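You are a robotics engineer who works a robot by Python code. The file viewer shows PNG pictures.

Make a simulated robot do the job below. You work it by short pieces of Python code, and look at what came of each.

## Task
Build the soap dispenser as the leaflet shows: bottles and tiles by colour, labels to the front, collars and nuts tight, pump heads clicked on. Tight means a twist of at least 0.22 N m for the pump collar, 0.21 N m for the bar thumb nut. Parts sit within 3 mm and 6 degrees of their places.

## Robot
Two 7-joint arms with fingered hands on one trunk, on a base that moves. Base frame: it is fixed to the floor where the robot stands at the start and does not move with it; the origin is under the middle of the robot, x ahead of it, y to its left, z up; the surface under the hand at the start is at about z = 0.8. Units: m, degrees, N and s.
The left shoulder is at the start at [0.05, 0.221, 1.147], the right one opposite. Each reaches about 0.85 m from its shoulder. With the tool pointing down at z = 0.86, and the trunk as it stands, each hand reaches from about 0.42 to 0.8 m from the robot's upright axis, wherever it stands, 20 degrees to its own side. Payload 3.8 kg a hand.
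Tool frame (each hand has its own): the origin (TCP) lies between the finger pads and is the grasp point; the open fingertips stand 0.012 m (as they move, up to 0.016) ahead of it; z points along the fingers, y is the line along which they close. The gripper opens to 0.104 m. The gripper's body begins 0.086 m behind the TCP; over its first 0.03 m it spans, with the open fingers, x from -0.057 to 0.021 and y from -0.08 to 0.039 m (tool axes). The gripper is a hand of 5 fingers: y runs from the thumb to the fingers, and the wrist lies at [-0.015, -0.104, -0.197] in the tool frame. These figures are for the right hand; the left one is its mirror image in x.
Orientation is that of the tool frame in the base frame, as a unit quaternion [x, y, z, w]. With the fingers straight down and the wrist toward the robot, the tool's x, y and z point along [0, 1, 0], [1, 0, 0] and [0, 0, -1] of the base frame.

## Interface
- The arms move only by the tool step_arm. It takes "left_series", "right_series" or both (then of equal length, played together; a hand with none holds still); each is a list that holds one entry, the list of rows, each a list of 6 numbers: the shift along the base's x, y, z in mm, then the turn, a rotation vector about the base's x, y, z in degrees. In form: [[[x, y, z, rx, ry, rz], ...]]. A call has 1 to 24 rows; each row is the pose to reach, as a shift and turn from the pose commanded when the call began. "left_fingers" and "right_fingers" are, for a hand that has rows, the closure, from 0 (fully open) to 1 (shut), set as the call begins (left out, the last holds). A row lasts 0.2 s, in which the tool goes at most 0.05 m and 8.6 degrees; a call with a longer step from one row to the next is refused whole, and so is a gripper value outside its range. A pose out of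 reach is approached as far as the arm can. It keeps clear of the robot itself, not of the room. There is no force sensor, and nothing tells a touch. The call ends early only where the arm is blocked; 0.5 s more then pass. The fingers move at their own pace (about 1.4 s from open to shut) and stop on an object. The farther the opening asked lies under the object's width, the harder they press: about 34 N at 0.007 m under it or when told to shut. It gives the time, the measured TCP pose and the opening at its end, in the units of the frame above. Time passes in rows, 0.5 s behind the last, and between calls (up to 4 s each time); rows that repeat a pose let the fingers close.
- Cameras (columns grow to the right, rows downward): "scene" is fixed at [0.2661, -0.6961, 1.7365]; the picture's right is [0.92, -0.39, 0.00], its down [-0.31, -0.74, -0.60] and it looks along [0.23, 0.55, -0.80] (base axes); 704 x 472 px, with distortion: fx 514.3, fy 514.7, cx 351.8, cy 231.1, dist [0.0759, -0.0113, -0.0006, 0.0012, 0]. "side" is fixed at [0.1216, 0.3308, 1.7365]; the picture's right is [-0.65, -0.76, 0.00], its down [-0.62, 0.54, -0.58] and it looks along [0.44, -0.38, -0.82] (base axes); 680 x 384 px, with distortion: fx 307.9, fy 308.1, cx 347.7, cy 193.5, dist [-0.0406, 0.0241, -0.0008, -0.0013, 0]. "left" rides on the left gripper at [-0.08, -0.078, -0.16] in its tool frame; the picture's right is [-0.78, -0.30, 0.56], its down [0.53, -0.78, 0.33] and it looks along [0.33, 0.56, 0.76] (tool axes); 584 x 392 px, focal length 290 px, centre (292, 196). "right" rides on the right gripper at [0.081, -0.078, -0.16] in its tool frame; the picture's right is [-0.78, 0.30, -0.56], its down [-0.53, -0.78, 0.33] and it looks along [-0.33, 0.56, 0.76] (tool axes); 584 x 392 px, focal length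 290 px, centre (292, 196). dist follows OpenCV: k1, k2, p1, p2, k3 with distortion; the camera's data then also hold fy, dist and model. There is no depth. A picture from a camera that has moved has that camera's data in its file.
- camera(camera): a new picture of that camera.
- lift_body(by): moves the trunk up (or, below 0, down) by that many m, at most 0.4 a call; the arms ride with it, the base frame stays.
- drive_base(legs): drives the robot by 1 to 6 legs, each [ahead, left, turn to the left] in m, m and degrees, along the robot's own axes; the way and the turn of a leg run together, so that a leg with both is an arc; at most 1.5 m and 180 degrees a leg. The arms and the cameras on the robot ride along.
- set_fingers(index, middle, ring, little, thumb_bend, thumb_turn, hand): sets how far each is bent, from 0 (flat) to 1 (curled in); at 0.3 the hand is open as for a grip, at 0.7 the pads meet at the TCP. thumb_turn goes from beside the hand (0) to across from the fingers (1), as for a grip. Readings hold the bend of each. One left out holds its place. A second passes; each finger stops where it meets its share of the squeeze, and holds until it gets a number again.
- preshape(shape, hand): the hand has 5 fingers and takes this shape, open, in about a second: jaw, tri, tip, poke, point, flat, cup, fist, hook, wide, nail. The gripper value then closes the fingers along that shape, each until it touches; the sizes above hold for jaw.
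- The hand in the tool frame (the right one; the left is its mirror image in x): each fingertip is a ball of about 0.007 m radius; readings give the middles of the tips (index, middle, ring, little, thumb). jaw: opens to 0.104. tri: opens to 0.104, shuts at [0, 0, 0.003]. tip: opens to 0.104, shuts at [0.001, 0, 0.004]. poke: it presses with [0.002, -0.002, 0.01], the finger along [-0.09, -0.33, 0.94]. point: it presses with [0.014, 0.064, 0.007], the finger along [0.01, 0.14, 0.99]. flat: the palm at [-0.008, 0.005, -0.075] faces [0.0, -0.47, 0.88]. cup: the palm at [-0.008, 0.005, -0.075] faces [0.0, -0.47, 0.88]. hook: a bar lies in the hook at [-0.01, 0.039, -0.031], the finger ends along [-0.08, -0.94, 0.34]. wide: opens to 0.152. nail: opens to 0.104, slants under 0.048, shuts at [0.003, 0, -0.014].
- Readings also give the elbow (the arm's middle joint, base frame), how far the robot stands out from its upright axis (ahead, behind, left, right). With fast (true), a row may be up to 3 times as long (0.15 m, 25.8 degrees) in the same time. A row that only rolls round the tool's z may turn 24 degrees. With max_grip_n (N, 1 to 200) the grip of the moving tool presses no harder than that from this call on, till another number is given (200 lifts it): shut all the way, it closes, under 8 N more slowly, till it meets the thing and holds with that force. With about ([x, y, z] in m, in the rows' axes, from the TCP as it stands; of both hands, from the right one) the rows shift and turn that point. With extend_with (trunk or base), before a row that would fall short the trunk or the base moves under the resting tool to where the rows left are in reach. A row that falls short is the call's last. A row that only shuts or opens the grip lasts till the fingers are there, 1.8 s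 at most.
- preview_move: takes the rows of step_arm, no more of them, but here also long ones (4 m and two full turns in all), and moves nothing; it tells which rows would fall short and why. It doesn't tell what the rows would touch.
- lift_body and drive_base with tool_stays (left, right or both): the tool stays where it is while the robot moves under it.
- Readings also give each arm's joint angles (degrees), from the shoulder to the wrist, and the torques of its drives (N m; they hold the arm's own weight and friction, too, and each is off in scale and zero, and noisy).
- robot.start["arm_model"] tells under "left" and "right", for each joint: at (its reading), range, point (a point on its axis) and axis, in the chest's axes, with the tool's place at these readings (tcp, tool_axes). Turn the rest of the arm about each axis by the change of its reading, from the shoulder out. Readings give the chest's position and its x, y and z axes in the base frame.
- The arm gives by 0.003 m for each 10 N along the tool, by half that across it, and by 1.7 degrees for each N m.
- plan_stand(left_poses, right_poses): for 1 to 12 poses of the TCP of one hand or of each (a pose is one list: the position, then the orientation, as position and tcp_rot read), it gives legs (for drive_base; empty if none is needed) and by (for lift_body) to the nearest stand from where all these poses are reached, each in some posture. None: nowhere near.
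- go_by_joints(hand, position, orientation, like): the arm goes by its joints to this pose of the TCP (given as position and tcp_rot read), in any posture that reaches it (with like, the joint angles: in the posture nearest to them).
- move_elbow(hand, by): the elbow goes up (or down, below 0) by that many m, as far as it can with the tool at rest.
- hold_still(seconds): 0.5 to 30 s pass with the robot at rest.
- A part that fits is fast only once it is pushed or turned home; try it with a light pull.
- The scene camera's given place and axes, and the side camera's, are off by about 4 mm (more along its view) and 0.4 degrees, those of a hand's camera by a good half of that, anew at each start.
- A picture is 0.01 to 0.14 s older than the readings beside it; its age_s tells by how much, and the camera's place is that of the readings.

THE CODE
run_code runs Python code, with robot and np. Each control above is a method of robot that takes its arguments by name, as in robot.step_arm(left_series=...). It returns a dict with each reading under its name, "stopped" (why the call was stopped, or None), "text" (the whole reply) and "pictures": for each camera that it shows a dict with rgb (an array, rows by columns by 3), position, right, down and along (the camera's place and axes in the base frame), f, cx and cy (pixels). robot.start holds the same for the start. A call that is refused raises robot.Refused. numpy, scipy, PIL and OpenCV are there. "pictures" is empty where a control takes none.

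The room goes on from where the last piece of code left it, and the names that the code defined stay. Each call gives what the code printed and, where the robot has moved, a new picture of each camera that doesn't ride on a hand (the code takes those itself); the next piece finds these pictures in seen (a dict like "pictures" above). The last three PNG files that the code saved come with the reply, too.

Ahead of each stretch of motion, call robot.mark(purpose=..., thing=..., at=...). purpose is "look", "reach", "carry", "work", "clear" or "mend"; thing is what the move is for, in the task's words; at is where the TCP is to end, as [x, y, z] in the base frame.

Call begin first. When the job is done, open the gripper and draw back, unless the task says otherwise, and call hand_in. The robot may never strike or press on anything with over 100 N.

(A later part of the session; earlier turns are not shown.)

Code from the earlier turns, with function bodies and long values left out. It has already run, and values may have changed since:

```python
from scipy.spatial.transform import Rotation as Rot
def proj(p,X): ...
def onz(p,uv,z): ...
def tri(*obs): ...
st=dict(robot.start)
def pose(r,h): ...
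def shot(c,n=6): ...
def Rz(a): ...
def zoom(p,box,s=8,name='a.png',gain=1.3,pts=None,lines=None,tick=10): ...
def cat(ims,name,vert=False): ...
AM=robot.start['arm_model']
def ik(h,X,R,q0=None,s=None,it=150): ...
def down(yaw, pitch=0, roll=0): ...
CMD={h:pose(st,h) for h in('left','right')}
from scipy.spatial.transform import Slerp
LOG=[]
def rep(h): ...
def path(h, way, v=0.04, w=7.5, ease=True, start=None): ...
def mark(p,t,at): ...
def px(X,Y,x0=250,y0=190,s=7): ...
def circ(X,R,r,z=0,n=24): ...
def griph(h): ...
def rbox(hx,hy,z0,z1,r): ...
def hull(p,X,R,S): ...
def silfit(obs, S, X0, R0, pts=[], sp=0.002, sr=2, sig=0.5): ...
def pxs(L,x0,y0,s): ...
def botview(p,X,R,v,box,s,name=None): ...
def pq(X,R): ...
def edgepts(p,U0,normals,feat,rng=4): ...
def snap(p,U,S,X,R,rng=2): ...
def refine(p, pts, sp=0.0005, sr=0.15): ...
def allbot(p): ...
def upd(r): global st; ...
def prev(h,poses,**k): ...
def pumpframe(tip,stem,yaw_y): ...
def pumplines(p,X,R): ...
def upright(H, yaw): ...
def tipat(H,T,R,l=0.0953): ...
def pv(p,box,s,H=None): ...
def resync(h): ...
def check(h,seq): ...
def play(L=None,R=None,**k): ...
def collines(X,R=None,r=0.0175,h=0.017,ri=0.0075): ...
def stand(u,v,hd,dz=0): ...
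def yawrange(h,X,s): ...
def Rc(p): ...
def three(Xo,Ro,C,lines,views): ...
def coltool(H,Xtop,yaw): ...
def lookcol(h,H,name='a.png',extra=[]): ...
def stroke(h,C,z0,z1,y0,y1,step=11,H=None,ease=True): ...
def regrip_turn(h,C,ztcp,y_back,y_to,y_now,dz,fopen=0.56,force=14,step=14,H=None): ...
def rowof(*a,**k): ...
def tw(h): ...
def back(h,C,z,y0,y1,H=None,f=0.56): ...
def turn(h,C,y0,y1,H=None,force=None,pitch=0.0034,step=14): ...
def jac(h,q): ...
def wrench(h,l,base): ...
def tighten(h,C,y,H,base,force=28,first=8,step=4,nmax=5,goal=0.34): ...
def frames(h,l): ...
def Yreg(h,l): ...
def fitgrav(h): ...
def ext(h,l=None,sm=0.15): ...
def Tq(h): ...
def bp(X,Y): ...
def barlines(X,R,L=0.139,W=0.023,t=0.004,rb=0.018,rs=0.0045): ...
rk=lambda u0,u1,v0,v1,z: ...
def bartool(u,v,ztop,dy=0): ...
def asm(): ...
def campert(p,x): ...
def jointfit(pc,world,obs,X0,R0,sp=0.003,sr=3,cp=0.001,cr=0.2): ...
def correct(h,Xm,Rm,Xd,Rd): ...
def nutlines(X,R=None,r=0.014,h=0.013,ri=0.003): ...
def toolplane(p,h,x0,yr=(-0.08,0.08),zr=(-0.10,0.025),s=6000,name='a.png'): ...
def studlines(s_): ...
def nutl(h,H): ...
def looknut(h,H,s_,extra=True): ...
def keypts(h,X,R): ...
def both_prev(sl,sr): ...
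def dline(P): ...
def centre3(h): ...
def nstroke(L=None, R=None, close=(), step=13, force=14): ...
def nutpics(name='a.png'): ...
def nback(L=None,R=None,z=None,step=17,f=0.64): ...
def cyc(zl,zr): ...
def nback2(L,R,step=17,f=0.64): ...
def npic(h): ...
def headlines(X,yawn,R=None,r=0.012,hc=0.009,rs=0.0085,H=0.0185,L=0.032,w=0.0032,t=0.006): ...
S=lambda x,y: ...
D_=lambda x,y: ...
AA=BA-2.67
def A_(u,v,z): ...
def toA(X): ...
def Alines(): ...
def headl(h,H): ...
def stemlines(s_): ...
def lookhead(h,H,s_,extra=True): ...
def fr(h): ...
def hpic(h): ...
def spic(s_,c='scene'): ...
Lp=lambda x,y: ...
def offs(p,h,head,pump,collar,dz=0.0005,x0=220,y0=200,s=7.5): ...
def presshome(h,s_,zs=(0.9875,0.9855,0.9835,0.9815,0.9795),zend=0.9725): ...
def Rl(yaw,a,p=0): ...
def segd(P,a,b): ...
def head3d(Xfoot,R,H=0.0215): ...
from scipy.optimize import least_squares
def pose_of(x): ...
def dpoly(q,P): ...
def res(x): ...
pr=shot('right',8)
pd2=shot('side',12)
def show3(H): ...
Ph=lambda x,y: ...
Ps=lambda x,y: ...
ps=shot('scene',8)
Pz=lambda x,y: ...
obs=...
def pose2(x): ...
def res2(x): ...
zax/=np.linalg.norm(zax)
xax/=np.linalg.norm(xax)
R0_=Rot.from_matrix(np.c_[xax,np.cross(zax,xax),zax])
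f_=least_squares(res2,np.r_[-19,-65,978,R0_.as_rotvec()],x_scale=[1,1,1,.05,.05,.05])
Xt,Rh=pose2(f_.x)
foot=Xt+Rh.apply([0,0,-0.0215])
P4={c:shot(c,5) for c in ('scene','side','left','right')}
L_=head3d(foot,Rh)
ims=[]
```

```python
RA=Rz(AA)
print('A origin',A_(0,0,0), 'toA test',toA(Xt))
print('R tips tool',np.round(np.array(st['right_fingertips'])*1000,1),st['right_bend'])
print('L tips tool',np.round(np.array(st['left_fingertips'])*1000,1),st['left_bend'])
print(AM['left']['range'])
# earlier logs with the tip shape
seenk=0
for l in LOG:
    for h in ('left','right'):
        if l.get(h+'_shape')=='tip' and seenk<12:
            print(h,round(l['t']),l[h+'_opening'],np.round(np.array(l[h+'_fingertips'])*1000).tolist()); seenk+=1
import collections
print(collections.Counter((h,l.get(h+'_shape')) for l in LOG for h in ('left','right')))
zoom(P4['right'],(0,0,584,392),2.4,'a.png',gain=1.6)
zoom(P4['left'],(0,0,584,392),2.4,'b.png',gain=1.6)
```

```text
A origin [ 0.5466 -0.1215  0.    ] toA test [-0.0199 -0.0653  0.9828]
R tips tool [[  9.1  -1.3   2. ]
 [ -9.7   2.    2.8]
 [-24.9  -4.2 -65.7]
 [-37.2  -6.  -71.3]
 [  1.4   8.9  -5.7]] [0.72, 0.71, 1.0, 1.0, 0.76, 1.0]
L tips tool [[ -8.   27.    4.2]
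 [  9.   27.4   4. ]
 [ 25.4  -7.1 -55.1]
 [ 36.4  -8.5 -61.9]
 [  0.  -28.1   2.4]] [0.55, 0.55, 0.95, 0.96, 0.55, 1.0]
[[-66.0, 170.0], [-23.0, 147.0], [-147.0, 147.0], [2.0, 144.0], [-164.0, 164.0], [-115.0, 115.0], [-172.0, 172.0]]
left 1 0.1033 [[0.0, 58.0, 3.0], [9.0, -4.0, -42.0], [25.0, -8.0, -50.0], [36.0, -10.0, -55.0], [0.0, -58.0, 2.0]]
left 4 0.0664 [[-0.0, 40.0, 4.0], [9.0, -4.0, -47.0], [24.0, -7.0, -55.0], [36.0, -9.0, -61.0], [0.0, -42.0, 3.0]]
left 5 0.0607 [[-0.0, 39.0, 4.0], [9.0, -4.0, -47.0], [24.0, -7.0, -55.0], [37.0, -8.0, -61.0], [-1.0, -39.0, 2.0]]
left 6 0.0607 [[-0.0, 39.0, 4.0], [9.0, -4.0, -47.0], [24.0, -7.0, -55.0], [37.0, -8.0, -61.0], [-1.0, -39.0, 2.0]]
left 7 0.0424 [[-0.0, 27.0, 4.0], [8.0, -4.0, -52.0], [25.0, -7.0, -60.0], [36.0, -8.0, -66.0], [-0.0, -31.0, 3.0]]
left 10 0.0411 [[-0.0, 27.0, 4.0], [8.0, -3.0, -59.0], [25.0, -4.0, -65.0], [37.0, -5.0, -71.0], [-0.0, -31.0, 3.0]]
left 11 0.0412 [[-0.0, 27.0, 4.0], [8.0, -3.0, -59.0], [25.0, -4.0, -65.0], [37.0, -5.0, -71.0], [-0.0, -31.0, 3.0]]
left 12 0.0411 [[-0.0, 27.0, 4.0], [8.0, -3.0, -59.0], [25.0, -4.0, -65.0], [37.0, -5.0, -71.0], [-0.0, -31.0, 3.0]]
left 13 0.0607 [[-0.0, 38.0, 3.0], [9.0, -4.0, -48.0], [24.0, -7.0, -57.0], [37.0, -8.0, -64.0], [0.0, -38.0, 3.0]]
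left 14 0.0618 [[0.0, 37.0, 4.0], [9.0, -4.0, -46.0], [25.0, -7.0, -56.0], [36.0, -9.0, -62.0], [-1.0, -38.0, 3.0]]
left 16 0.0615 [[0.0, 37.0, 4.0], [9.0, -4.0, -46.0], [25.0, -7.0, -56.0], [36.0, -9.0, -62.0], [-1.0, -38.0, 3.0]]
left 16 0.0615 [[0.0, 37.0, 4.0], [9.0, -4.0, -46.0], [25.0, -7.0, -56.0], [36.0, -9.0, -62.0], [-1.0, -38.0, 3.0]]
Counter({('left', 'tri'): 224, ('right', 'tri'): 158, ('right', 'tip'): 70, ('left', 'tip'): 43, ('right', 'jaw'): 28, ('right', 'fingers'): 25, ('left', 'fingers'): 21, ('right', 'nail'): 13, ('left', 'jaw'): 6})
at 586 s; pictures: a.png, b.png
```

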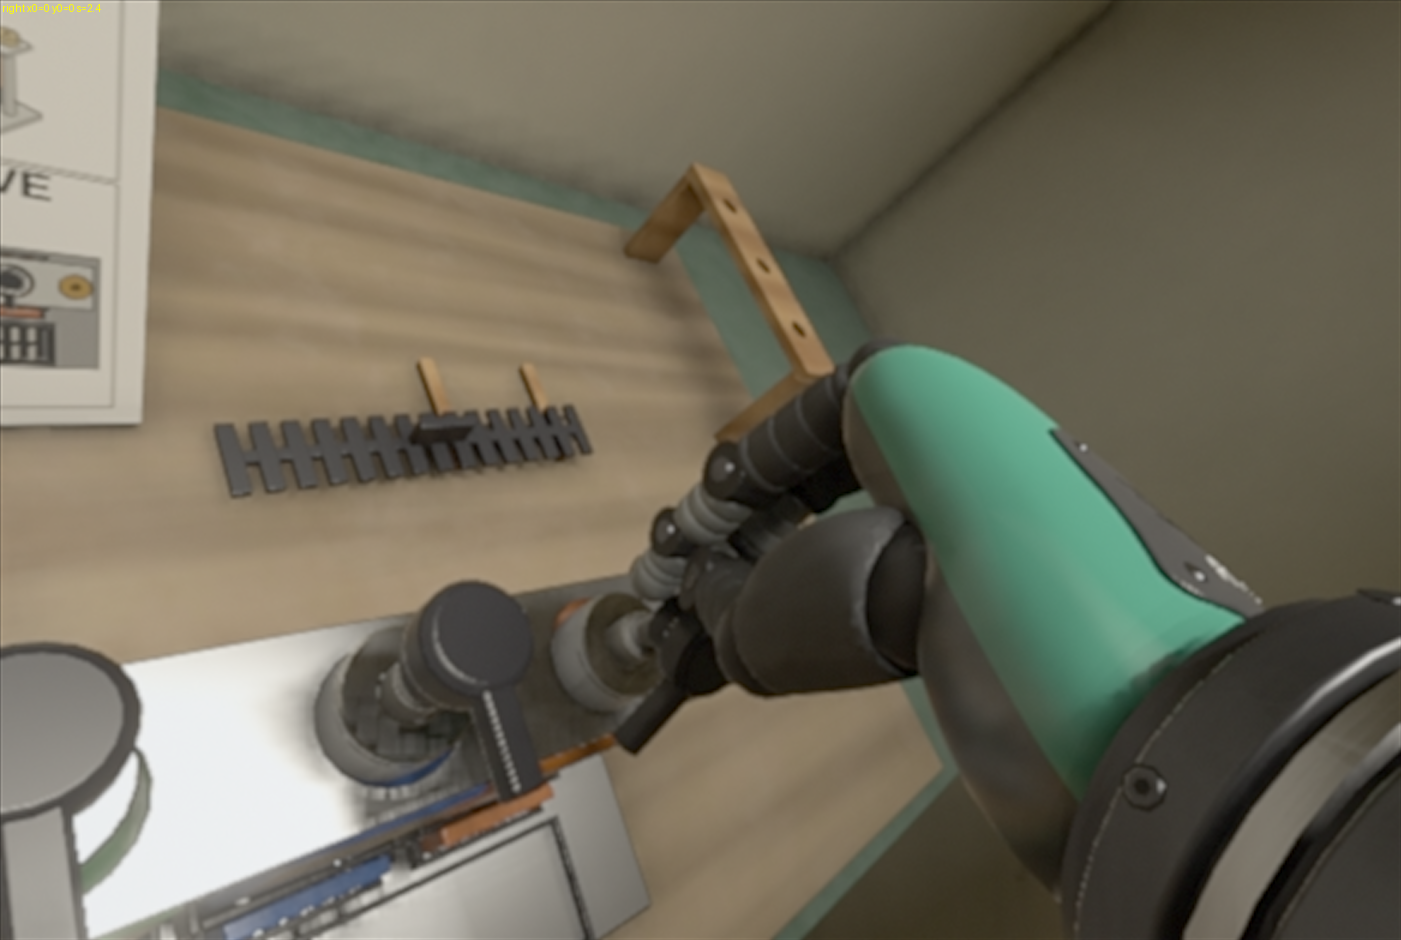

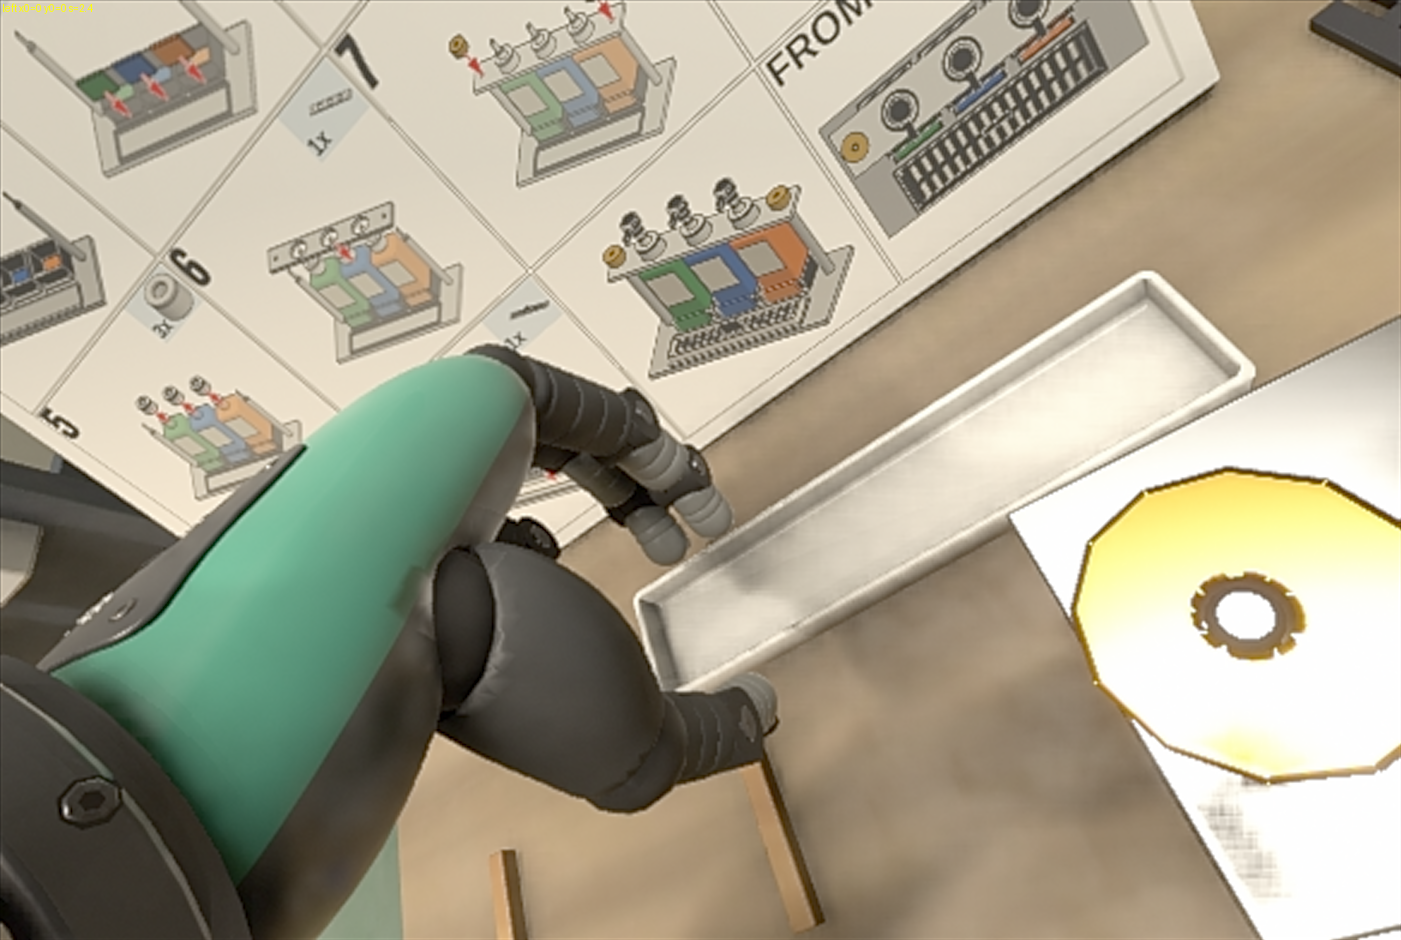

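```python
def toolpt(h,uv,x):
    p=P4[h]; X,R=pose(st,h)
    a=onz(p,uv,0.9)-np.array(p['position']); o=R.inv().apply(np.array(p['position'])-X); d=R.inv().apply(a)
    return o+d*(x-o[0])/d[0]
for n,uv,x in (('MCP',(885,372),0.011),('PIP',(728,470),0.011),('DIP',(672,530),0.010),('tip',(655,575),0.009),('thMCP',(765,645),0.001),('thbase',(880,590),0.0),('thIP',(712,580),0.001)):
    print('R',n,np.round(toolpt('right',np.array(uv)/2.4,x)*1000))
for n,uv,x in (('MCP',(495,378),-0.011),('PIP',(630,415),-0.010),('DIP',(684,468),-0.009),('tip',(708,512),-0.008),('thMCP',(620,765),-0.001),('thbase',(480,620),0.0),('thIP',(735,730),0.0)):
    print('L',n,np.round(toolpt('left',np.array(uv)/2.4,x)*1000))
for l in LOG:
    for h in ('left','right'):
        if l.get(h+'_shape')=='tip' and l[h+'_opening']<0.03: last=(h,round(l['t']),l[h+'_opening'],l[h+'_bend'],np.round(np.array(l[h+'_fingertips'])*1000).tolist()); 
print(last)
S=sorted({(round(l[h+'_opening'],3),tuple(l[h+'_bend'])) for l in LOG for h in ('left','right') if l.get(h+'_shape')=='tip'}); print(S[::4])
```

```text
R MCP [ 11.  31. -78.]
R PIP [ 11.  27. -21.]
R DIP [10. 15.  3.]
R tip [9. 1. 4.]
R thMCP [  1. -25. -47.]
R thbase [  0. -17. -77.]
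R thIP [  1.  -1. -14.]
L MCP [-11.  29. -79.]
L PIP [-10.  47. -27.]
L DIP [-9. 39. -4.]
L tip [-8. 27.  3.]
L thMCP [ -1. -44. -54.]
L thbase [  0. -20. -80.]
L thIP [  0. -35.  -8.]
('right', 134, 0.0084, [0.67, 1.0, 1.0, 1.0, 0.64, 1.0], [[1.0, 8.0, 3.0], [-8.0, -2.0, -59.0], [-25.0, -4.0, -66.0], [-37.0, -6.0, -69.0], [-0.0, -15.0, 3.0]])
[(0.006, (0.66, 1.0, 1.0, 1.0, 0.66, 1.0)), (0.008, (0.67, 1.0, 1.0, 1.0, 0.66, 1.0)), (0.01, (0.67, 0.94, 0.96, 0.97, 0.66, 1.0)), (0.03, (0.58, 0.93, 0.96, 0.97, 0.58, 1.0)), (0.035, (0.55, 0.93, 0.95, 0.96, 0.56, 1.0)), (0.041, (0.54, 1.0, 1.0, 1.0, 0.54, 1.0)), (0.043, (0.55, 1.0, 1.0, 1.0, 0.53, 1.0)), (0.061, (0.46, 0.93, 0.95, 0.96, 0.47, 1.0)), (0.062, (0.47, 0.93, 0.95, 0.96, 0.45, 1.0)), (0.094, (0.31, 0.92, 0.92, 0.93, 0.33, 0.98))]
at 586 s; pictures: none, as the robot has not moved
```

```python
def spheres(chain,n=5):
    out=[]
    for (a,ra),(b,rb) in zip(chain,chain[1:]):
        a=np.array(a,float);b=np.array(b,float);k=max(2,int(np.linalg.norm(b-a)/n)+1)
        for t in np.linspace(0,1,k): out.append(np.r_[a+(b-a)*t,ra+(rb-ra)*t])
    return np.array(out)/1000
def handmodel(h,ty,shape='tip',thumb=None):
    t=(ty-1)/26.; xi=0 if shape=='tip' else 8
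    I=[((11,30,-78),11),((6+xi/2,27+20*t,-21-6*t),8.5),((2+xi*.9,15+24*t,3-7*t),7.5),((xi,ty,4),7)]
    T=[((0,-19,-79),18),((0,-30-14*t,-50-4*t),13),((0,-9-26*t,-12+4*t),8.5),((0,-ty-1,3),7)] if thumb is None else thumb
    def curl(x,dy): return [((x,30+dy,-79+dy),10),((x+1,18+dy,-26+2*dy),8.5),((x+2,-3+dy,-35+2*dy),7.5),((x+2,-4+dy,-52+2*dy),7)]
    M=curl(-10,0) if shape=='tip' else [((-9,31,-78),10),((-9,27+20*t,-21-6*t),8.5),((-9,15+24*t,3-7*t),7.5),((-9,ty,4),7)]
    ch=[I,T,M,curl(-27,-2),curl(-44,-5)]
    for x in (5,-18,-40): ch.append([((x,22,-86),16),((x*0.7-4,-50,-122),22)])
    ch.append([((-15,-55,-125),30),((-15,-104,-197),36)])
    ch.append([((-15,-80,-150),12),((81,-78,-160),12)]); ch.append([((81,-78,-160),24),((88,-90,-177),24)])
    S=np.vstack([spheres(c) for c in ch])
    if h=='left': S[:,0]*=-1
    return S
def place(S,X,R): return np.c_[X+R.apply(S[:,:3]),S[:,3]]
XR,RR=pose(st,'right')
SR=place(handmodel('right',1,'tri',thumb=[((0,-17,-77),18),((1,-25,-47),13),((1,-1,-14),8.5),((1.4,9,-5.7),7)]),XR,RR)
def sw(ch): 
    S=spheres(ch,3); S[:,:3]=np.array([A_(*p) for p in S[:,:3]]); return S
ENV=[]
for v in (67.5,0):
    ENV+= [sw([((0,v,975),12),((0,v,981),12)]),sw([((-10,v,983),5),((-29,v,983),5)])]
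def cyl(P,c,r,z0,z1):
    d=np.linalg.norm(P[:,:2]-c,axis=1)-r; e=np.maximum(z0-P[:,2],P[:,2]-z1)
    return np.hypot(np.maximum(d,0),np.maximum(e,0))+np.minimum(np.maximum(d,e),0)
def boxd(P,lo,hi):
    q=np.maximum(np.array(lo)-P,P-np.array(hi)); return np.linalg.norm(np.maximum(q,0),axis=1)+np.minimum(q.max(1),0)
A0=A_(0,0,0)
def toAs(P): return RA.inv().apply(P-A0)
from scipy.spatial.distance import cdist
def clear_(S,right=True,head=True):
    P=toAs(S[:,:3]); r=S[:,3]; d={}
    d['bar']=(boxd(P,(-0.026,-0.134,0.81),(0.026,0.134,0.932))-r).min()
    d['board']=(P[:,2]-r-0.82).min()
    d['collar']=min((cyl(P,(0,v),0.015,0.93,0.949)-r).min() for v in (-0.0675,0,0.0675))
    d['nut']=min((cyl(P,(0,v),0.012,0.93,0.950)-r).min() for v in (-0.12,0.12))
    d['heads']=min(min((cyl(P,(0,v),0.012,0.95,0.988)-r).min(),(boxd(P,(-0.033,v-0.004,0.977),(0,v+0.004,0.988))-r).min()) for v in (0,0.0675))
    if right: d['right']=(cdist(S[:,:3],SR[:,:3])-r[:,None]-SR[None,:,3]).min()
    if head:
        Q=Rh.inv().apply(S[:,:3]-Xt); d['body']=(cyl(Q,(0,0),0.0118,-0.013,0)-r).min()
    return d
SL=handmodel('left',18)
NZ=Xt+Rh.apply([0.0255,0,-0.006])
res=[]
for sgn in (1,-1):
  for phi in range(-40,41,10):
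    for psi in (-15,0,15):
      for a in range(0,100,10):
        # closing axis in head frame, approach direction
        Rl_=Rot.from_euler('x',phi,degrees=True)*Rot.from_euler('z',psi,degrees=True)
        y=Rl_.apply([0,sgn,0]); z=Rl_.apply([-np.sin(np.radians(a)),0,-np.cos(np.radians(a))])
        R=Rh*Rot.from_matrix(np.c_[np.cross(y,z),y,z]); X=NZ-R.apply([0,0,0.003])
        d=clear_(place(SL,X,R)); res.append((min(d.values()),sgn,phi,psi,a,X,R,d))
res.sort(key=lambda t:-t[0])
for m,sgn,phi,psi,a,X,R,d in [r for r in res if r[0]>0.001][:70]:
    q,e,an,el=ik('left',X,R,it=60)
    print('%.1f'%(m*1000),sgn,phi,psi,a,'zA',RA.inv().apply(R.apply([0,0,1])).round(2),q.round(0),'err %.3f %.0f'%(e,an),{k:round(v*1000) for k,v in d.items() if v<0.012})
```

```text
. -75. -99. 123.] err 0.000 0 {'bar': 10, 'collar': 10, 'right': 9, 'body': 7}
7.4 1 -10 15 50 zA [ 0.92 -0.29  0.25] [ 117.    7. -137.  125.  -32.  -69.   23.] err 0.000 0 {'bar': 11, 'collar': 8, 'heads': 8, 'body': 7}
7.3 -1 -20 -15 40 zA [ 0.92 -0.38 -0.03] [ 52.   8. -98. 100. -75. -98. 134.] err 0.000 0 {'bar': 10, 'collar': 10, 'right': 11, 'body': 7}
7.2 -1 -20 0 20 zA [ 0.98 -0.05 -0.17] [  31.  -10.  -79.   88.  -87. -101.  125.] err 0.000 0 {'bar': 12, 'collar': 7, 'body': 12}
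7.2 -1 -20 0 0 zA [ 0.89  0.18 -0.42] [ 120.  -23. -119.   95.   53. -115.  172.] err 0.031 16 {'bar': 12, 'collar': 7, 'right': 7, 'body': 12}
7.2 -1 -20 0 40 zA [ 0.96 -0.27  0.09] [ 40.  -1. -88.  89. -87. -99. 143.] err 0.000 0 {'bar': 11, 'board': 9, 'collar': 7, 'heads': 9, 'body': 11}
7.2 -1 -20 0 10 zA [ 0.95  0.07 -0.3 ] [ 118.  -23. -121.   96.   44. -115.  172.] err 0.036 18 {'bar': 12, 'collar': 7, 'right': 12, 'body': 12}
7.2 -1 -20 0 30 zA [ 0.99 -0.16 -0.04] [  36.   -5.  -84.   90.  -86. -100.  134.] err 0.000 0 {'bar': 11, 'collar': 7, 'heads': 11, 'body': 12}
7.2 -1 -10 15 0 zA [ 0.85  0.05 -0.52] [ 115.  -23. -112.   87.   56. -115.  172.] err 0.034 15 {'collar': 9, 'heads': 7, 'body': 9}
7.0 -1 -30 -15 20 zA [ 0.99  0.02 -0.13] [  37.   -6.  -84.   88.  -89. -101.  112.] err 0.000 0 {'bar': 7, 'collar': 7, 'right': 8, 'body': 7}
7.0 -1 0 -15 30 zA [ 0.83 -0.48 -0.28] [  62.   11.  -99.  114.  -48. -100.  136.] err 0.000 0 {'heads': 7, 'right': 12, 'body': 8}
7.0 1 -20 -15 10 zA [ 0.94  0.04 -0.33] [ 132.    0. -114.  115.   63.  -54.  -29.] err 0.000 0 {'bar': 7, 'collar': 9, 'right': 9, 'body': 8}
6.8 -1 -30 -15 30 zA [ 0.99 -0.13 -0.04] [ 42.  -0. -90.  91. -86. -99. 121.] err 0.000 0 {'bar': 7, 'collar': 7, 'right': 10, 'body': 7}
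6.7 1 -10 15 60 zA [ 0.85 -0.33  0.4 ] [ 106.   14. -134.  120.  -49.  -66.   15.] err 0.000 0 {'bar': 10, 'board': 7, 'collar': 8, 'heads': 9, 'body': 7}
6.6 -1 0 -15 20 zA [ 0.84 -0.36 -0.4 ] [  57.    6.  -93.  113.  -47. -104.  123.] err 0.000 0 {'heads': 8, 'right': 7, 'body': 8}
6.5 1 -20 -15 20 zA [ 0.97 -0.11 -0.24] [ 136.    2. -119.  121.   48.  -47.  -21.] err 0.000 0 {'bar': 6, 'collar': 9, 'body': 8}
6.3 1 -20 0 10 zA [ 0.95  0.07 -0.3 ] [ 131.    2. -116.  120.   46.  -55.   -5.] err 0.000 0 {'bar': 7, 'collar': 6, 'right': 11, 'body': 11}
6.2 1 -20 0 20 zA [ 0.98 -0.05 -0.17] [ 132.    2. -121.  124.   31.  -55.    1.] err 0.000 0 {'bar': 6, 'collar': 6, 'body': 11}
6.1 -1 -20 -15 20 zA [ 0.97 -0.11 -0.24] [  40.   -2.  -86.   97.  -78. -100.  113.] err 0.000 0 {'bar': 10, 'collar': 10, 'right': 6, 'body': 8}
5.9 1 -20 -15 30 zA [ 0.96 -0.25 -0.13] [ 138.    2. -125.  126.   30.  -43.  -11.] err 0.000 0 {'bar': 6, 'collar': 9, 'body': 8}
5.9 -1 -10 0 0 zA [ 0.85  0.05 -0.52] [ 119.  -23. -117.   96.   53. -115.  172.] err 0.019 9 {'collar': 10, 'right': 6}
5.8 -1 10 0 0 zA [ 0.7  -0.22 -0.68] [ 109.  -11. -109.  107.   40. -115.  171.] err 0.000 0 {'heads': 7, 'right': 6}
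5.8 -1 -20 15 10 zA [ 0.96  0.11 -0.27] [ 112.  -23. -117.   87.   44. -115.  172.] err 0.055 24 {'collar': 6, 'heads': 11, 'body': 8}
5.8 -1 -20 15 30 zA [ 1.   -0.05  0.03] [  29.  -14.  -76.   79.  -94. -103.  146.] err 0.000 0 {'collar': 6, 'heads': 9, 'body': 8}
5.8 -1 -20 15 40 zA [ 0.97 -0.13  0.19] [  32.  -11.  -79.   77.  -95. -103.  155.] err 0.000 0 {'board': 9, 'collar': 6, 'heads': 8, 'body': 8}
5.8 -1 -20 15 0 zA [ 0.89  0.18 -0.42] [ 116.  -23. -115.   87.   56. -115.  172.] err 0.043 21 {'collar': 6, 'heads': 11, 'body': 8}
5.8 -1 -20 15 20 zA [ 0.99  0.03 -0.12] [  26.  -19.  -73.   80.  -93. -104.  138.] err 0.000 0 {'collar': 6, 'heads': 10, 'body': 8}
5.7 -1 -10 15 10 zA [ 0.92 -0.03 -0.38] [ 106.  -16. -111.   94.   35. -115.  172.] err 0.045 19 {'collar': 9, 'heads': 6, 'body': 9}
5.7 1 30 15 50 zA [ 0.77 -0.64  0.01] [ 105.   32. -126.  117.  -89.  -35.   83.] err 0.000 0 {'collar': 8, 'heads': 6, 'body': 7}
5.7 1 -20 0 30 zA [ 0.99 -0.16 -0.04] [ 131.    2. -126.  127.   14.  -57.    7.] err 0.000 0 {'bar': 6, 'collar': 6, 'body': 11}
5.5 -1 -30 -15 10 zA [ 0.96  0.17 -0.22] [ 123.  -23. -127.  105.   41. -115.  172.] err 0.038 20 {'bar': 8, 'collar': 7, 'right': 6, 'body': 7}
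5.5 -1 -10 0 30 zA [ 0.95 -0.28 -0.13] [ 39.  -1. -85.  98. -75. -99. 134.] err 0.000 0 {'collar': 10, 'heads': 5, 'body': 12}
5.4 -1 -10 -15 20 zA [ 0.92 -0.23 -0.33] [  46.    2.  -88.  105.  -64. -101.  116.] err 0.000 0 {'bar': 12, 'right': 5, 'body': 8}
5.3 1 -20 15 50 zA [ 0.92 -0.21  0.34] [ 116.    1. -136.  123.  -24.  -78.   14.] err 0.000 0 {'bar': 6, 'collar': 5, 'heads': 12, 'body': 7}
5.3 1 0 15 50 zA [ 0.91 -0.37  0.17] [ 116.   15. -136.  125.  -42.  -59.   32.] err 0.000 0 {'collar': 11, 'heads': 5, 'body': 8}
5.3 1 -20 -15 40 zA [ 0.92 -0.38 -0.03] [ 138.    4. -131.  128.    9.  -43.   -2.] err 0.000 0 {'bar': 5, 'collar': 9, 'heads': 11, 'body': 8}
5.2 -1 0 0 0 zA [ 0.79 -0.09 -0.61] [ 115.  -19. -113.  100.   49. -115.  172.] err 0.010 4 {'heads': 11, 'right': 5}
5.2 1 -20 15 40 zA [ 0.97 -0.13  0.19] [ 121.   -1. -133.  126.  -10.  -76.   18.] err 0.000 0 {'bar': 7, 'collar': 5, 'body': 7}
5.2 -1 10 0 10 zA [ 0.76 -0.33 -0.56] [ 104.   -6. -110.  112.   25. -115.  172.] err 0.004 2 {'heads': 5}
5.1 1 -20 15 30 zA [ 1.   -0.05  0.03] [ 125.   -1. -128.  126.    4.  -71.   20.] err 0.000 0 {'bar': 8, 'collar': 5, 'body': 7}
5.0 1 -10 0 40 zA [ 0.93 -0.37  0.01] [ 130.    9. -134.  129.  -13.  -48.   19.] err 0.000 0 {'bar': 10, 'collar': 9, 'heads': 5, 'body': 12}
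5.0 1 -20 15 20 zA [ 0.99  0.03 -0.12] [ 127.    0. -122.  125.   17.  -66.   18.] err 0.000 0 {'bar': 9, 'collar': 5, 'body': 7}
5.0 1 -20 15 10 zA [ 0.96  0.11 -0.27] [ 128.    2. -118.  123.   31.  -61.   15.] err 0.000 0 {'bar': 10, 'collar': 5, 'right': 8, 'body': 7}
5.0 -1 -10 15 20 zA [ 0.97 -0.1  -0.23] [  28.  -15.  -74.   90.  -82. -103.  134.] err 0.000 0 {'collar': 9, 'heads': 5, 'body': 9}
4.9 1 -20 0 40 zA [ 0.96 -0.27  0.09] [ 130.    2. -132.  128.   -2.  -59.   10.] err 0.000 0 {'bar': 5, 'collar': 6, 'heads': 11, 'body': 11}
4.8 -1 -40 -15 0 zA [ 0.89  0.43 -0.17] [ 124.  -23. -125.  100.   48. -115.  164.] err 0.056 29 {'bar': 5, 'collar': 5, 'right': 7, 'body': 7}
4.6 -1 -40 -15 10 zA [ 0.95  0.28 -0.09] [ 124.  -23. -129.  105.   42. -115.  172.] err 0.053 28 {'bar': 5, 'collar': 5, 'right': 8, 'body': 7}
4.5 1 0 15 20 zA [ 0.92 -0.22 -0.32] [ 129.   15. -125.  127.    5.  -39.   28.] err 0.000 0 {'collar': 11, 'heads': 5, 'body': 8}
4.5 1 -20 -15 50 zA [ 0.86 -0.5   0.08] [ 136.    5. -137.  128.  -11.  -43.    5.] err 0.000 0 {'bar': 5, 'collar': 9, 'heads': 6, 'body': 8}
4.5 1 0 15 60 zA [ 0.85 -0.4   0.34] [ 106.   19. -133.  120.  -57.  -58.   27.] err 0.000 0 {'board': 4, 'collar': 11, 'heads': 8, 'body': 8}
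4.3 -1 -30 0 30 zA [ 1.   -0.05  0.06] [  34.   -9.  -82.   80.  -96. -102.  134.] err 0.000 0 {'bar': 8, 'board': 10, 'collar': 4, 'body': 11}
4.3 -1 -30 0 10 zA [ 0.96  0.19 -0.18] [ 119.  -23. -124.   96.   43. -115.  172.] err 0.047 24 {'bar': 9, 'collar': 4, 'body': 11}
4.3 -1 -30 0 0 zA [ 0.9   0.31 -0.3 ] [ 121.  -23. -121.   95.   54. -115.  172.] err 0.045 24 {'bar': 10, 'collar': 4, 'right': 10, 'body': 11}
4.3 -1 -30 0 20 zA [ 1.    0.07 -0.06] [  30.  -15.  -77.   78.  -97. -104.  127.] err 0.000 0 {'bar': 9, 'collar': 4, 'body': 11}
4.3 -1 0 0 20 zA [ 0.89 -0.3  -0.35] [  39.   -2.  -81.  106.  -62. -101.  124.] err 0.000 0 {'heads': 4}
4.3 -1 -40 -15 20 zA [ 0.99  0.13 -0.01] [  35.  -11.  -82.   77.  -98. -103.  113.] err 0.000 0 {'bar': 4, 'board': 10, 'collar': 5, 'right': 9, 'body': 7}
4.3 1 -20 15 60 zA [ 0.84 -0.27  0.47] [ 106.    9. -136.  120.  -41.  -74.    6.] err 0.000 0 {'bar': 4, 'board': 8, 'collar': 5, 'heads': 11, 'body': 7}
4.1 1 -20 0 50 zA [ 0.9  -0.37  0.23] [ 127.    4. -137.  127.  -18.  -62.   11.] err 0.000 0 {'bar': 4, 'collar': 6, 'heads': 8, 'body': 11}
4.1 -1 -10 15 30 zA [ 0.98 -0.17 -0.07] [  30.  -10.  -77.   90.  -84. -100.  144.] err 0.000 0 {'collar': 9, 'heads': 4, 'body': 9}
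at 586 s; pictures: none, as the robot has not moved
```

```python
def pinchpose(sgn,phi,psi,a,xn=0.0255,Xt_=None,Rh_=None):
    Xt_=Xt if Xt_ is None else Xt_; Rh_=Rh if Rh_ is None else Rh_
    Rl_=Rot.from_euler('x',phi,degrees=True)*Rot.from_euler('z',psi,degrees=True)
    y=Rl_.apply([0,sgn,0]); z=Rl_.apply([-np.sin(np.radians(a)),0,-np.cos(np.radians(a))])
    R=Rh_*Rot.from_matrix(np.c_[np.cross(y,z),y,z]); return Xt_+Rh_.apply([xn,0,-0.006])-R.apply([0,0,0.003]),R
res=[]
for phi in (-15,-10,-5,0):
    for psi in (-8,0,8):
        for a in (10,15,20,25,30,35,40):
            X,R=pinchpose(1,phi,psi,a,0.024); d=clear_(place(SL,X,R)); res.append((min(d.values()),phi,psi,a,X,R,d))
res.sort(key=lambda t:-t[0])
for m,phi,psi,a,X,R,d in res[:16]:
    q,e,an,el=ik('left',X,R,it=60)
    print('%.1f'%(m*1000),phi,psi,a,'zA',RA.inv().apply(R.apply([0,0,1])).round(2),q.round(0),'err %.3f %.0f'%(e,an),el.round(2),{k:round(v*1000) for k,v in d.items() if v<0.02})
print(st['left_elbow'],st['right_elbow'],st['stands out'],st['chest position'])
```

```text
9.5 -10 -8 25 zA [ 0.93 -0.27 -0.24] [ 139.    6. -127.  125.   23.  -34.    2.] err 0.000 0 [0.32 0.16 1.31] {'bar': 11, 'collar': 10, 'heads': 10, 'right': 16, 'body': 9}
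8.7 -10 0 25 zA [ 0.95 -0.23 -0.2 ] [ 135.    8. -126.  127.   15.  -41.   11.] err 0.000 0 [0.33 0.16 1.29] {'bar': 12, 'collar': 9, 'heads': 9, 'right': 20, 'body': 11}
8.7 -10 0 20 zA [ 0.95 -0.17 -0.27] [ 136.    7. -124.  125.   26.  -40.    6.] err 0.000 0 [0.32 0.16 1.3 ] {'bar': 12, 'collar': 9, 'heads': 10, 'right': 16, 'body': 11}
8.1 -10 8 30 zA [ 0.97 -0.22 -0.09] [ 130.    8. -129.  128.    0.  -52.   20.] err 0.000 0 [0.34 0.17 1.27] {'bar': 12, 'collar': 8, 'heads': 9, 'body': 8}
8.1 -10 8 25 zA [ 0.97 -0.18 -0.17] [ 131.    8. -126.  128.    9.  -49.   18.] err 0.000 0 [0.34 0.17 1.28] {'bar': 12, 'collar': 8, 'heads': 9, 'right': 19, 'body': 8}
8.1 -15 -8 30 zA [ 0.95 -0.27 -0.13] [ 137.    5. -128.  127.   17.  -42.    2.] err 0.000 0 [0.32 0.15 1.3 ] {'bar': 8, 'collar': 8, 'heads': 11, 'right': 17, 'body': 9}
8.1 -15 -8 20 zA [ 0.96 -0.14 -0.25] [ 137.    4. -122.  123.   38.  -42.   -8.] err 0.000 0 [0.32 0.14 1.3 ] {'bar': 9, 'collar': 8, 'heads': 15, 'right': 15, 'body': 9}
8.1 -15 -8 25 zA [ 0.96 -0.21 -0.19] [ 137.    4. -125.  125.   28.  -42.   -3.] err 0.000 0 [0.32 0.15 1.3 ] {'bar': 9, 'collar': 8, 'heads': 13, 'right': 16, 'body': 9}
8.1 -10 8 20 zA [ 0.96 -0.13 -0.25] [ 132.    8. -124.  127.   18.  -47.   15.] err 0.000 0 [0.33 0.17 1.28] {'bar': 13, 'collar': 8, 'heads': 10, 'right': 14, 'body': 9}
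8.1 -10 8 15 zA [ 0.94 -0.09 -0.32] [ 133.    8. -122.  125.   27.  -44.   12.] err 0.000 0 [0.33 0.16 1.29] {'bar': 13, 'collar': 8, 'heads': 11, 'right': 9, 'body': 9}
8.0 -10 0 30 zA [ 0.95 -0.28 -0.13] [ 133.    8. -129.  128.    5.  -43.   14.] err 0.000 0 [0.33 0.17 1.29] {'bar': 11, 'collar': 9, 'heads': 8, 'right': 20, 'body': 11}
7.8 -15 -8 35 zA [ 0.94 -0.33 -0.07] [ 136.    6. -130.  128.    7.  -43.    6.] err 0.000 0 [0.33 0.16 1.3 ] {'bar': 8, 'collar': 8, 'heads': 9, 'right': 17, 'body': 9}
7.6 -10 -8 30 zA [ 0.93 -0.33 -0.17] [ 138.    7. -129.  127.   11.  -35.    7.] err 0.000 0 [0.32 0.16 1.31] {'bar': 11, 'collar': 10, 'heads': 8, 'right': 17, 'body': 9}
7.6 -10 8 35 zA [ 0.97 -0.26 -0.02] [ 128.    7. -131.  128.   -8.  -54.   22.] err 0.000 0 [0.34 0.17 1.26] {'bar': 12, 'collar': 8, 'heads': 8, 'body': 8}
7.5 -15 -8 40 zA [ 0.92 -0.39 -0.01] [ 135.    6. -133.  128.   -3.  -44.    9.] err 0.000 0 [0.33 0.16 1.29] {'bar': 7, 'collar': 8, 'heads': 8, 'right': 17, 'body': 9}
7.3 -5 8 20 zA [ 0.94 -0.2  -0.29] [ 133.   11. -125.  127.   14.  -39.   18.] err 0.000 0 [0.33 0.18 1.28] {'bar': 15, 'collar': 10, 'heads': 7, 'right': 13, 'body': 9}
[0.2735, 0.3296, 1.1939] [0.4217, -0.4281, 1.2425] [0.602, 0.376, 0.479, 0.427] [0.0881, -0.1198, 1.1413]
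at 586 s; pictures: none, as the robot has not moved
```

```python
XP,RP=pinchpose(1,-10,-4,25,0.024)
X0,R0=CMD['left']; print('start',toA(X0),'rot',np.degrees((RP*R0.inv()).magnitude()))
sl=Slerp([0,1],Rot.concatenate([R0,RP]))
XPRE=XP+Rh.apply([0.025,0,0])-RP.apply([0,0,0.022]); print('pre',toA(XPRE))
way=[(A_(0.01,0.235,0.885),sl(0.12)),(A_(-0.06,0.20,0.90),sl(0.40)),(A_(-0.09,0.10,0.92),sl(0.72)),(A_(-0.078,0.02,0.94),sl(0.95)),(XPRE,RP)]
s=path('left',way,v=0.025,w=6.5); print(len(s))
q=None
for X,R in s+[(XPRE+(XP-XPRE)*t,RP) for t in (0.25,0.5,0.75,1)]:
    d=clear_(place(SL,X,R)); q,e,an,el=ik('left',X,R,q0=q,it=40)
    w_=keypts('left',X,R)[1]
    print((toA(X)*1000).round(),q.round(0),'%.3f'%e,'wr %.3f'%np.linalg.norm(w_-[0.087,0.106,1.135]),{k:round(v*1000) for k,v in d.items() if v<0.05})
prev('left',s[1::2][:22]+[(XPRE,RP),(XP,RP)])
```

```text
start [0.0631 0.2159 0.8709] rot 153.06702405920842
pre [-0.0597 -0.0285  0.9531]
26
[ 53. 220. 874.] [ 110.   48. -114.  116.   51.  -61.   78.] 0.000 wr 0.381 {'board': 43, 'heads': 49, 'right': 42}
[ 34. 226. 879.] [ 107.   53. -110.  122.   45.  -64.   73.] 0.000 wr 0.355 {'board': 48}
[ 15. 233. 884.] [ 103.   57. -107.  127.   41.  -67.   68.] 0.000 wr 0.329 {}
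[  2. 231. 887.] [ 100.   59. -104.  131.   36.  -68.   64.] 0.000 wr 0.311 {}
[ -8. 226. 889.] [  98.   60. -103.  134.   32.  -69.   59.] 0.000 wr 0.296 {'bar': 49, 'nut': 45}
[-19. 221. 891.] [  95.   60. -101.  138.   28.  -70.   55.] 0.000 wr 0.282 {'bar': 40, 'nut': 38}
[-29. 215. 893.] [  93.   61. -100.  140.   25.  -71.   51.] 0.000 wr 0.268 {'bar': 31, 'nut': 36}
[-40. 210. 896.] [  90.   61. -100.  143.   21.  -72.   46.] 0.000 wr 0.254 {'bar': 25, 'nut': 36}
[-50. 205. 898.] [  93.   60. -103.  144.   19.  -71.   43.] 0.007 wr 0.241 {'bar': 24, 'nut': 38}
[-60. 199. 900.] [ 100.   57. -111.  144.   19.  -71.   42.] 0.016 wr 0.230 {'bar': 25, 'nut': 43}
[-64. 186. 903.] [ 106.   52. -117.  144.   18.  -71.   42.] 0.019 wr 0.226 {'bar': 24, 'nut': 43}
[-68. 172. 906.] [ 111.   47. -121.  144.   17.  -71.   42.] 0.022 wr 0.224 {'bar': 23, 'nut': 46}
[-72. 159. 908.] [ 114.   42. -124.  144.   15.  -71.   42.] 0.024 wr 0.222 {'bar': 28, 'nut': 47}
[-76. 146. 911.] [ 115.   38. -126.  144.   14.  -71.   40.] 0.025 wr 0.221 {'bar': 34}
[-80. 133. 913.] [ 117.   34. -127.  144.   13.  -71.   38.] 0.026 wr 0.220 {'bar': 39}
[-84. 119. 916.] [ 118.   31. -128.  144.   12.  -70.   35.] 0.026 wr 0.220 {'bar': 44}
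[-88. 106. 919.] [ 118.   28. -128.  144.   11.  -70.   32.] 0.026 wr 0.220 {'bar': 50}
[-89.  92. 922.] [ 119.   27. -128.  144.   10.  -68.   26.] 0.024 wr 0.224 {}
[-87.  77. 926.] [ 118.   28. -126.  144.   10.  -65.   19.] 0.018 wr 0.230 {}
[-84.  63. 929.] [ 116.   30. -124.  144.   10.  -63.   11.] 0.012 wr 0.237 {'bar': 47}
[-82.  48. 933.] [ 114.   31. -122.  144.   10.  -60.    2.] 0.006 wr 0.244 {'bar': 44, 'heads': 50}
[-80.  33. 937.] [ 111.   32. -118.  144.   12.  -58.   -8.] 0.000 wr 0.252 {'bar': 42, 'heads': 46}
[-77.  18. 941.] [ 109.   32. -115.  142.   15.  -56.  -16.] 0.000 wr 0.262 {'bar': 40, 'heads': 46}
[-69.  -5. 947.] [ 107.   29. -111.  138.   19.  -55.  -23.] 0.000 wr 0.280 {'bar': 35, 'collar': 39, 'heads': 27}
[-62. -22. 951.] [ 106.   26. -109.  135.   22.  -54.  -28.] 0.000 wr 0.294 {'bar': 32, 'collar': 34, 'heads': 19, 'body': 50}
[-60. -28. 953.] [ 104.   26. -106.  134.   24.  -55.  -31.] 0.000 wr 0.300 {'bar': 30, 'collar': 34, 'heads': 18, 'right': 48, 'body': 43}
[-52. -34. 956.] [ 102.   26. -104.  132.   25.  -54.  -34.] 0.000 wr 0.309 {'bar': 24, 'collar': 30, 'heads': 13, 'right': 41, 'body': 34}
[-44. -39. 959.] [ 100.   25. -102.  130.   27.  -54.  -37.] 0.000 wr 0.317 {'bar': 18, 'collar': 26, 'heads': 9, 'right': 33, 'body': 25}
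[-36. -44. 962.] [  99.   25. -100.  128.   28.  -54.  -39.] 0.000 wr 0.326 {'bar': 15, 'collar': 17, 'heads': 9, 'right': 25, 'body': 17}
[-28. -50. 964.] [ 98.  24. -99. 126.  29. -54. -41.] 0.000 wr 0.335 {'bar': 11, 'collar': 9, 'nut': 44, 'heads': 9, 'right': 18, 'body': 11}
left hand would fall short: row 5, 6, 7, 8, 9, 10, 11, 12 (row 5: joint 4 at its end (1 is at the shoulder); short by 0.021 m and 10.0 degrees; another posture of the arm reaches the last pose; with extend_with the robot looks for a place from which the rows are in reach)
at 586 s; pictures: scene, side
```

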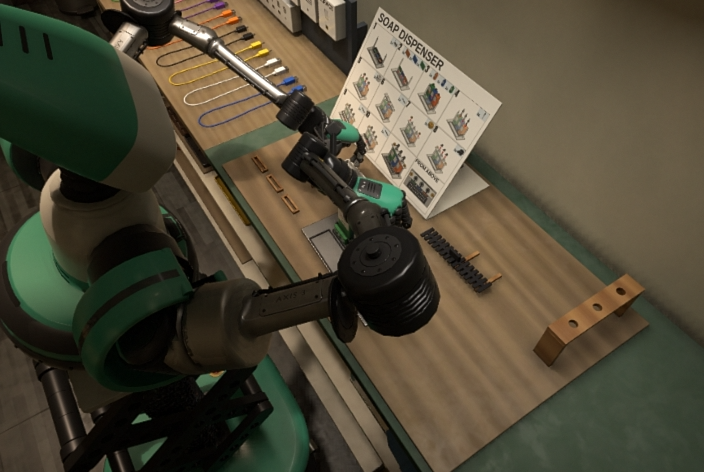

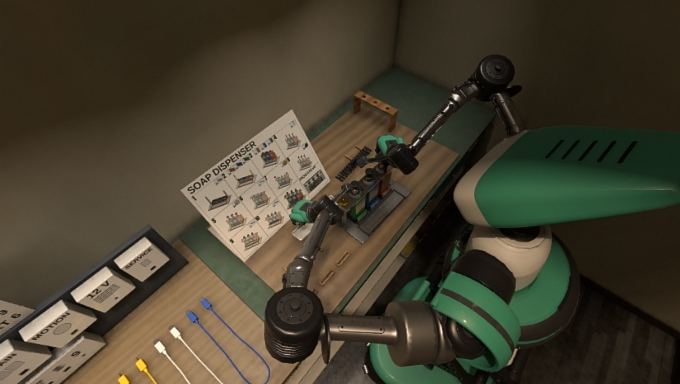

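```python
yv=RP.apply([0,1,0]); yawP=np.degrees(np.arctan2(yv[1],yv[0])); pitP=np.degrees(np.arcsin(yv[2]))
Rr=down(yawP,pitP).inv()*RP; print(yawP,pitP,np.degrees(Rr.as_rotvec())); leanP=np.degrees(Rr.as_rotvec())[1]
def evalpath(h,s,S,thr=0.04,sh=(0.087,0.106,1.135),**k):
    q=None
    for X,R in s:
        d=clear_(place(S,X,R),**k); q,e,an,el=ik(h,X,R,q0=q,it=30)
        w_=keypts(h,X,R)[1]
        print((toA(X)*1000).round(),q.round(0),'%.3f'%e,'wr %.3f'%np.linalg.norm(w_-sh),{k:round(v*1000) for k,v in d.items() if v<thr})
way=[(A_(0.0,0.225,0.885),Rl(-25,0.05*leanP,0)),(A_(-0.06,0.18,0.895),Rl(-60,0.2*leanP,-5)),(A_(-0.088,0.09,0.91),Rl(-88,0.5*leanP,-15)),(A_(-0.078,0.01,0.935),Rl(-100,0.85*leanP,-28)),(XPRE,RP)]
s=path('left',way,v=0.025,w=6.5); print(len(s))
evalpath('left',s,SL)
prev('left',s[1::2][:22]+[(XPRE,RP),(XP,RP)])
```

```text
-106.8590512610637 -37.25086578436683 [-0.     74.1213 -0.    ]
27
[ 57. 217. 872.] [ 112.   47. -116.  114.   53.  -58.   77.] 0.000 wr 0.388 {}
[ 45. 219. 875.] [ 109.   51. -112.  117.   53.  -57.   69.] 0.000 wr 0.376 {}
[ 33. 220. 878.] [ 107.   55. -109.  119.   54.  -55.   60.] 0.000 wr 0.366 {}
[ 22. 222. 880.] [ 105.   58. -107.  121.   56.  -53.   52.] 0.000 wr 0.357 {}
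[ 10. 224. 883.] [ 103.   61. -105.  123.   59.  -51.   43.] 0.000 wr 0.349 {}
[ -1. 224. 885.] [ 102.   64. -103.  124.   62.  -50.   34.] 0.000 wr 0.342 {}
[-12. 216. 887.] [ 100.   64. -101.  126.   63.  -50.   27.] 0.000 wr 0.335 {'bar': 40}
[-22. 209. 889.] [ 99.  64. -99. 128.  64. -51.  21.] 0.000 wr 0.328 {'bar': 29, 'nut': 30}
[-32. 201. 890.] [ 98.  64. -98. 129.  66. -51.  15.] 0.000 wr 0.321 {'bar': 18, 'nut': 25}
[-43. 193. 892.] [ 97.  63. -97. 131.  67. -52.   9.] 0.000 wr 0.314 {'bar': 10, 'nut': 26}
[-53. 185. 894.] [ 97.  63. -96. 132.  69. -53.   4.] 0.000 wr 0.308 {'bar': 12, 'nut': 33}
[-61. 175. 896.] [ 96.  62. -95. 133.  68. -54.  -1.] 0.000 wr 0.302 {'bar': 21, 'nut': 31}
[-66. 161. 898.] [ 95.  59. -94. 135.  65. -55.  -2.] 0.000 wr 0.294 {'bar': 14, 'nut': 24}
[-71. 146. 901.] [ 95.  57. -93. 136.  62. -56.  -4.] 0.000 wr 0.288 {'bar': 15, 'nut': 23, 'heads': 35}
[-75. 131. 903.] [ 94.  54. -93. 137.  59. -58.  -6.] 0.000 wr 0.282 {'bar': 24, 'nut': 31, 'heads': 32}
[-80. 117. 906.] [ 94.  51. -93. 138.  56. -59.  -8.] 0.000 wr 0.278 {'bar': 33, 'heads': 31}
[-84. 102. 908.] [ 94.  48. -93. 139.  54. -60. -11.] 0.000 wr 0.274 {'heads': 34}
[-88.  87. 911.] [ 93.  46. -93. 140.  51. -61. -14.] 0.000 wr 0.272 {}
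[-86.  73. 915.] [ 93.  43. -94. 140.  46. -63. -15.] 0.000 wr 0.271 {}
[-84.  58. 920.] [ 92.  40. -95. 140.  41. -64. -17.] 0.000 wr 0.271 {}
[-82.  43. 925.] [ 92.  37. -95. 140.  37. -64. -20.] 0.000 wr 0.272 {}
[-80.  28. 929.] [ 92.  35. -96. 139.  32. -65. -23.] 0.000 wr 0.274 {}
[-78.  13. 934.] [ 91.  32. -97. 139.  28. -65. -26.] 0.000 wr 0.277 {'bar': 39}
[-73.  -1. 940.] [ 92.  31. -98. 137.  26. -63. -31.] 0.000 wr 0.284 {'bar': 35, 'heads': 37}
[-66. -14. 946.] [ 92.  29. -98. 136.  25. -61. -36.] 0.000 wr 0.291 {'bar': 33, 'collar': 36, 'heads': 25}
[-62. -24. 951.] [ 92.  28. -98. 134.  24. -59. -40.] 0.000 wr 0.298 {'bar': 32, 'collar': 34, 'heads': 19}
[-60. -28. 953.] [ 92.  28. -98. 134.  24. -58. -42.] 0.000 wr 0.300 {'bar': 30, 'collar': 34, 'heads': 18}
every row is in reach
at 586 s; pictures: scene, side
```

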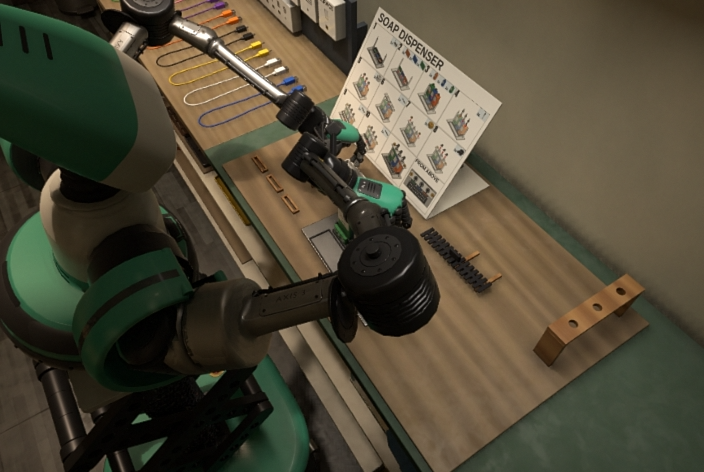

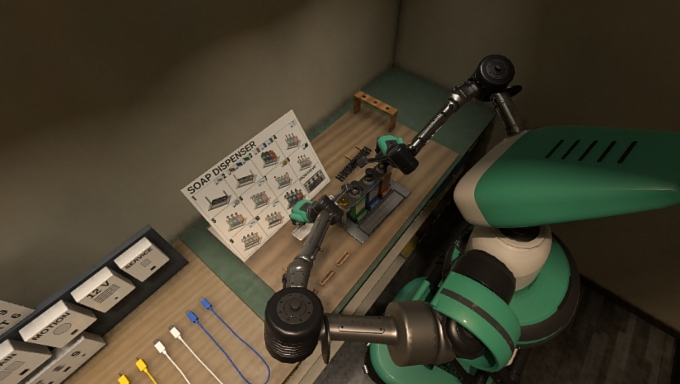

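```python
way=[(A_(0.0,0.238,0.885),Rl(-25,0.05*leanP,0)),(A_(-0.068,0.205,0.893),Rl(-60,0.2*leanP,-5)),(A_(-0.090,0.10,0.905),Rl(-88,0.45*leanP,-15)),(A_(-0.078,0.01,0.933),Rl(-100,0.85*leanP,-28)),(XPRE,RP)]
s=path('left',way,v=0.025,w=7); print(len(s))
mins=[min(clear_(place(SL,X,R)).values()) for X,R in s]; print(np.round(np.array(mins)*1000))
print(min(np.linalg.norm(keypts('left',X,R)[1]-[0.087,0.106,1.135]) for X,R in s))
if min(mins)>0.015:
    mark('mend','pump head',XP)
    upd(robot.preshape(shape='tip',hand='left'))
    play(L=s,lf=0.78); rep('left'); rep('right'); print(ext('right')[0],ext('left')[0])
    P4={c:shot(c,5) for c in ('scene','side','left','right')}
    L_=head3d(foot,Rh)
    cat([zoom(P4['right'],(190,160,350,320),5,None,gain=1.7,lines=L_),zoom(P4['right'],(190,160,350,320),5,None,gain=1.7)],'a.png')
    zoom(P4['left'],(0,0,584,392),2.4,'b.png',gain=1.6,lines=L_)
```

```text
26
[41. 44. 47. 50. 52. 55. 52. 43. 35. 32. 36. 37. 24. 22. 31. 38. 41. 44.
 46. 43. 41. 39. 35. 26. 19. 18.]
0.2719012218001772
left t 593.8 B [-68.7 -31.4 955.1] err [-2.2 -0.5  2. ] [ 0.1 -0.   0.1] open 0.0227 q [122.4, 18.7, -119.2, 134.2, 20.9, -48.5, -11.4] tq [12.91, 1.32, 6.56, -0.9, -0.73, -0.19, 0.14]
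left t 593.8 B [-68.7 -31.4 955.1] err [-2.2 -0.5  2. ] [ 0.1 -0.   0.1] open 0.0227 q [122.4, 18.7, -119.2, 134.2, 20.9, -48.5, -11.4] tq [12.91, 1.32, 6.56, -0.9, -0.73, -0.19, 0.14]
right t 593.8 B [ -6.1 -72.3 981.3] err [ 1.5 -3.4  1.5] [ 0.2 -0.2  0.1] open 0.0 q [126.8, 34.7, -113.9, 125.6, 66.3, -105.1, 128.1] tq [6.81, -1.9, 8.33, 1.29, 0.36, 1.68, 0.32]
[-5.16  7.03 -3.2   0.25 -0.05  0.15] [-1.16  1.07  1.09 -0.1  -0.03 -0.  ]
at 594 s; pictures: scene, side, a.png, b.png
```

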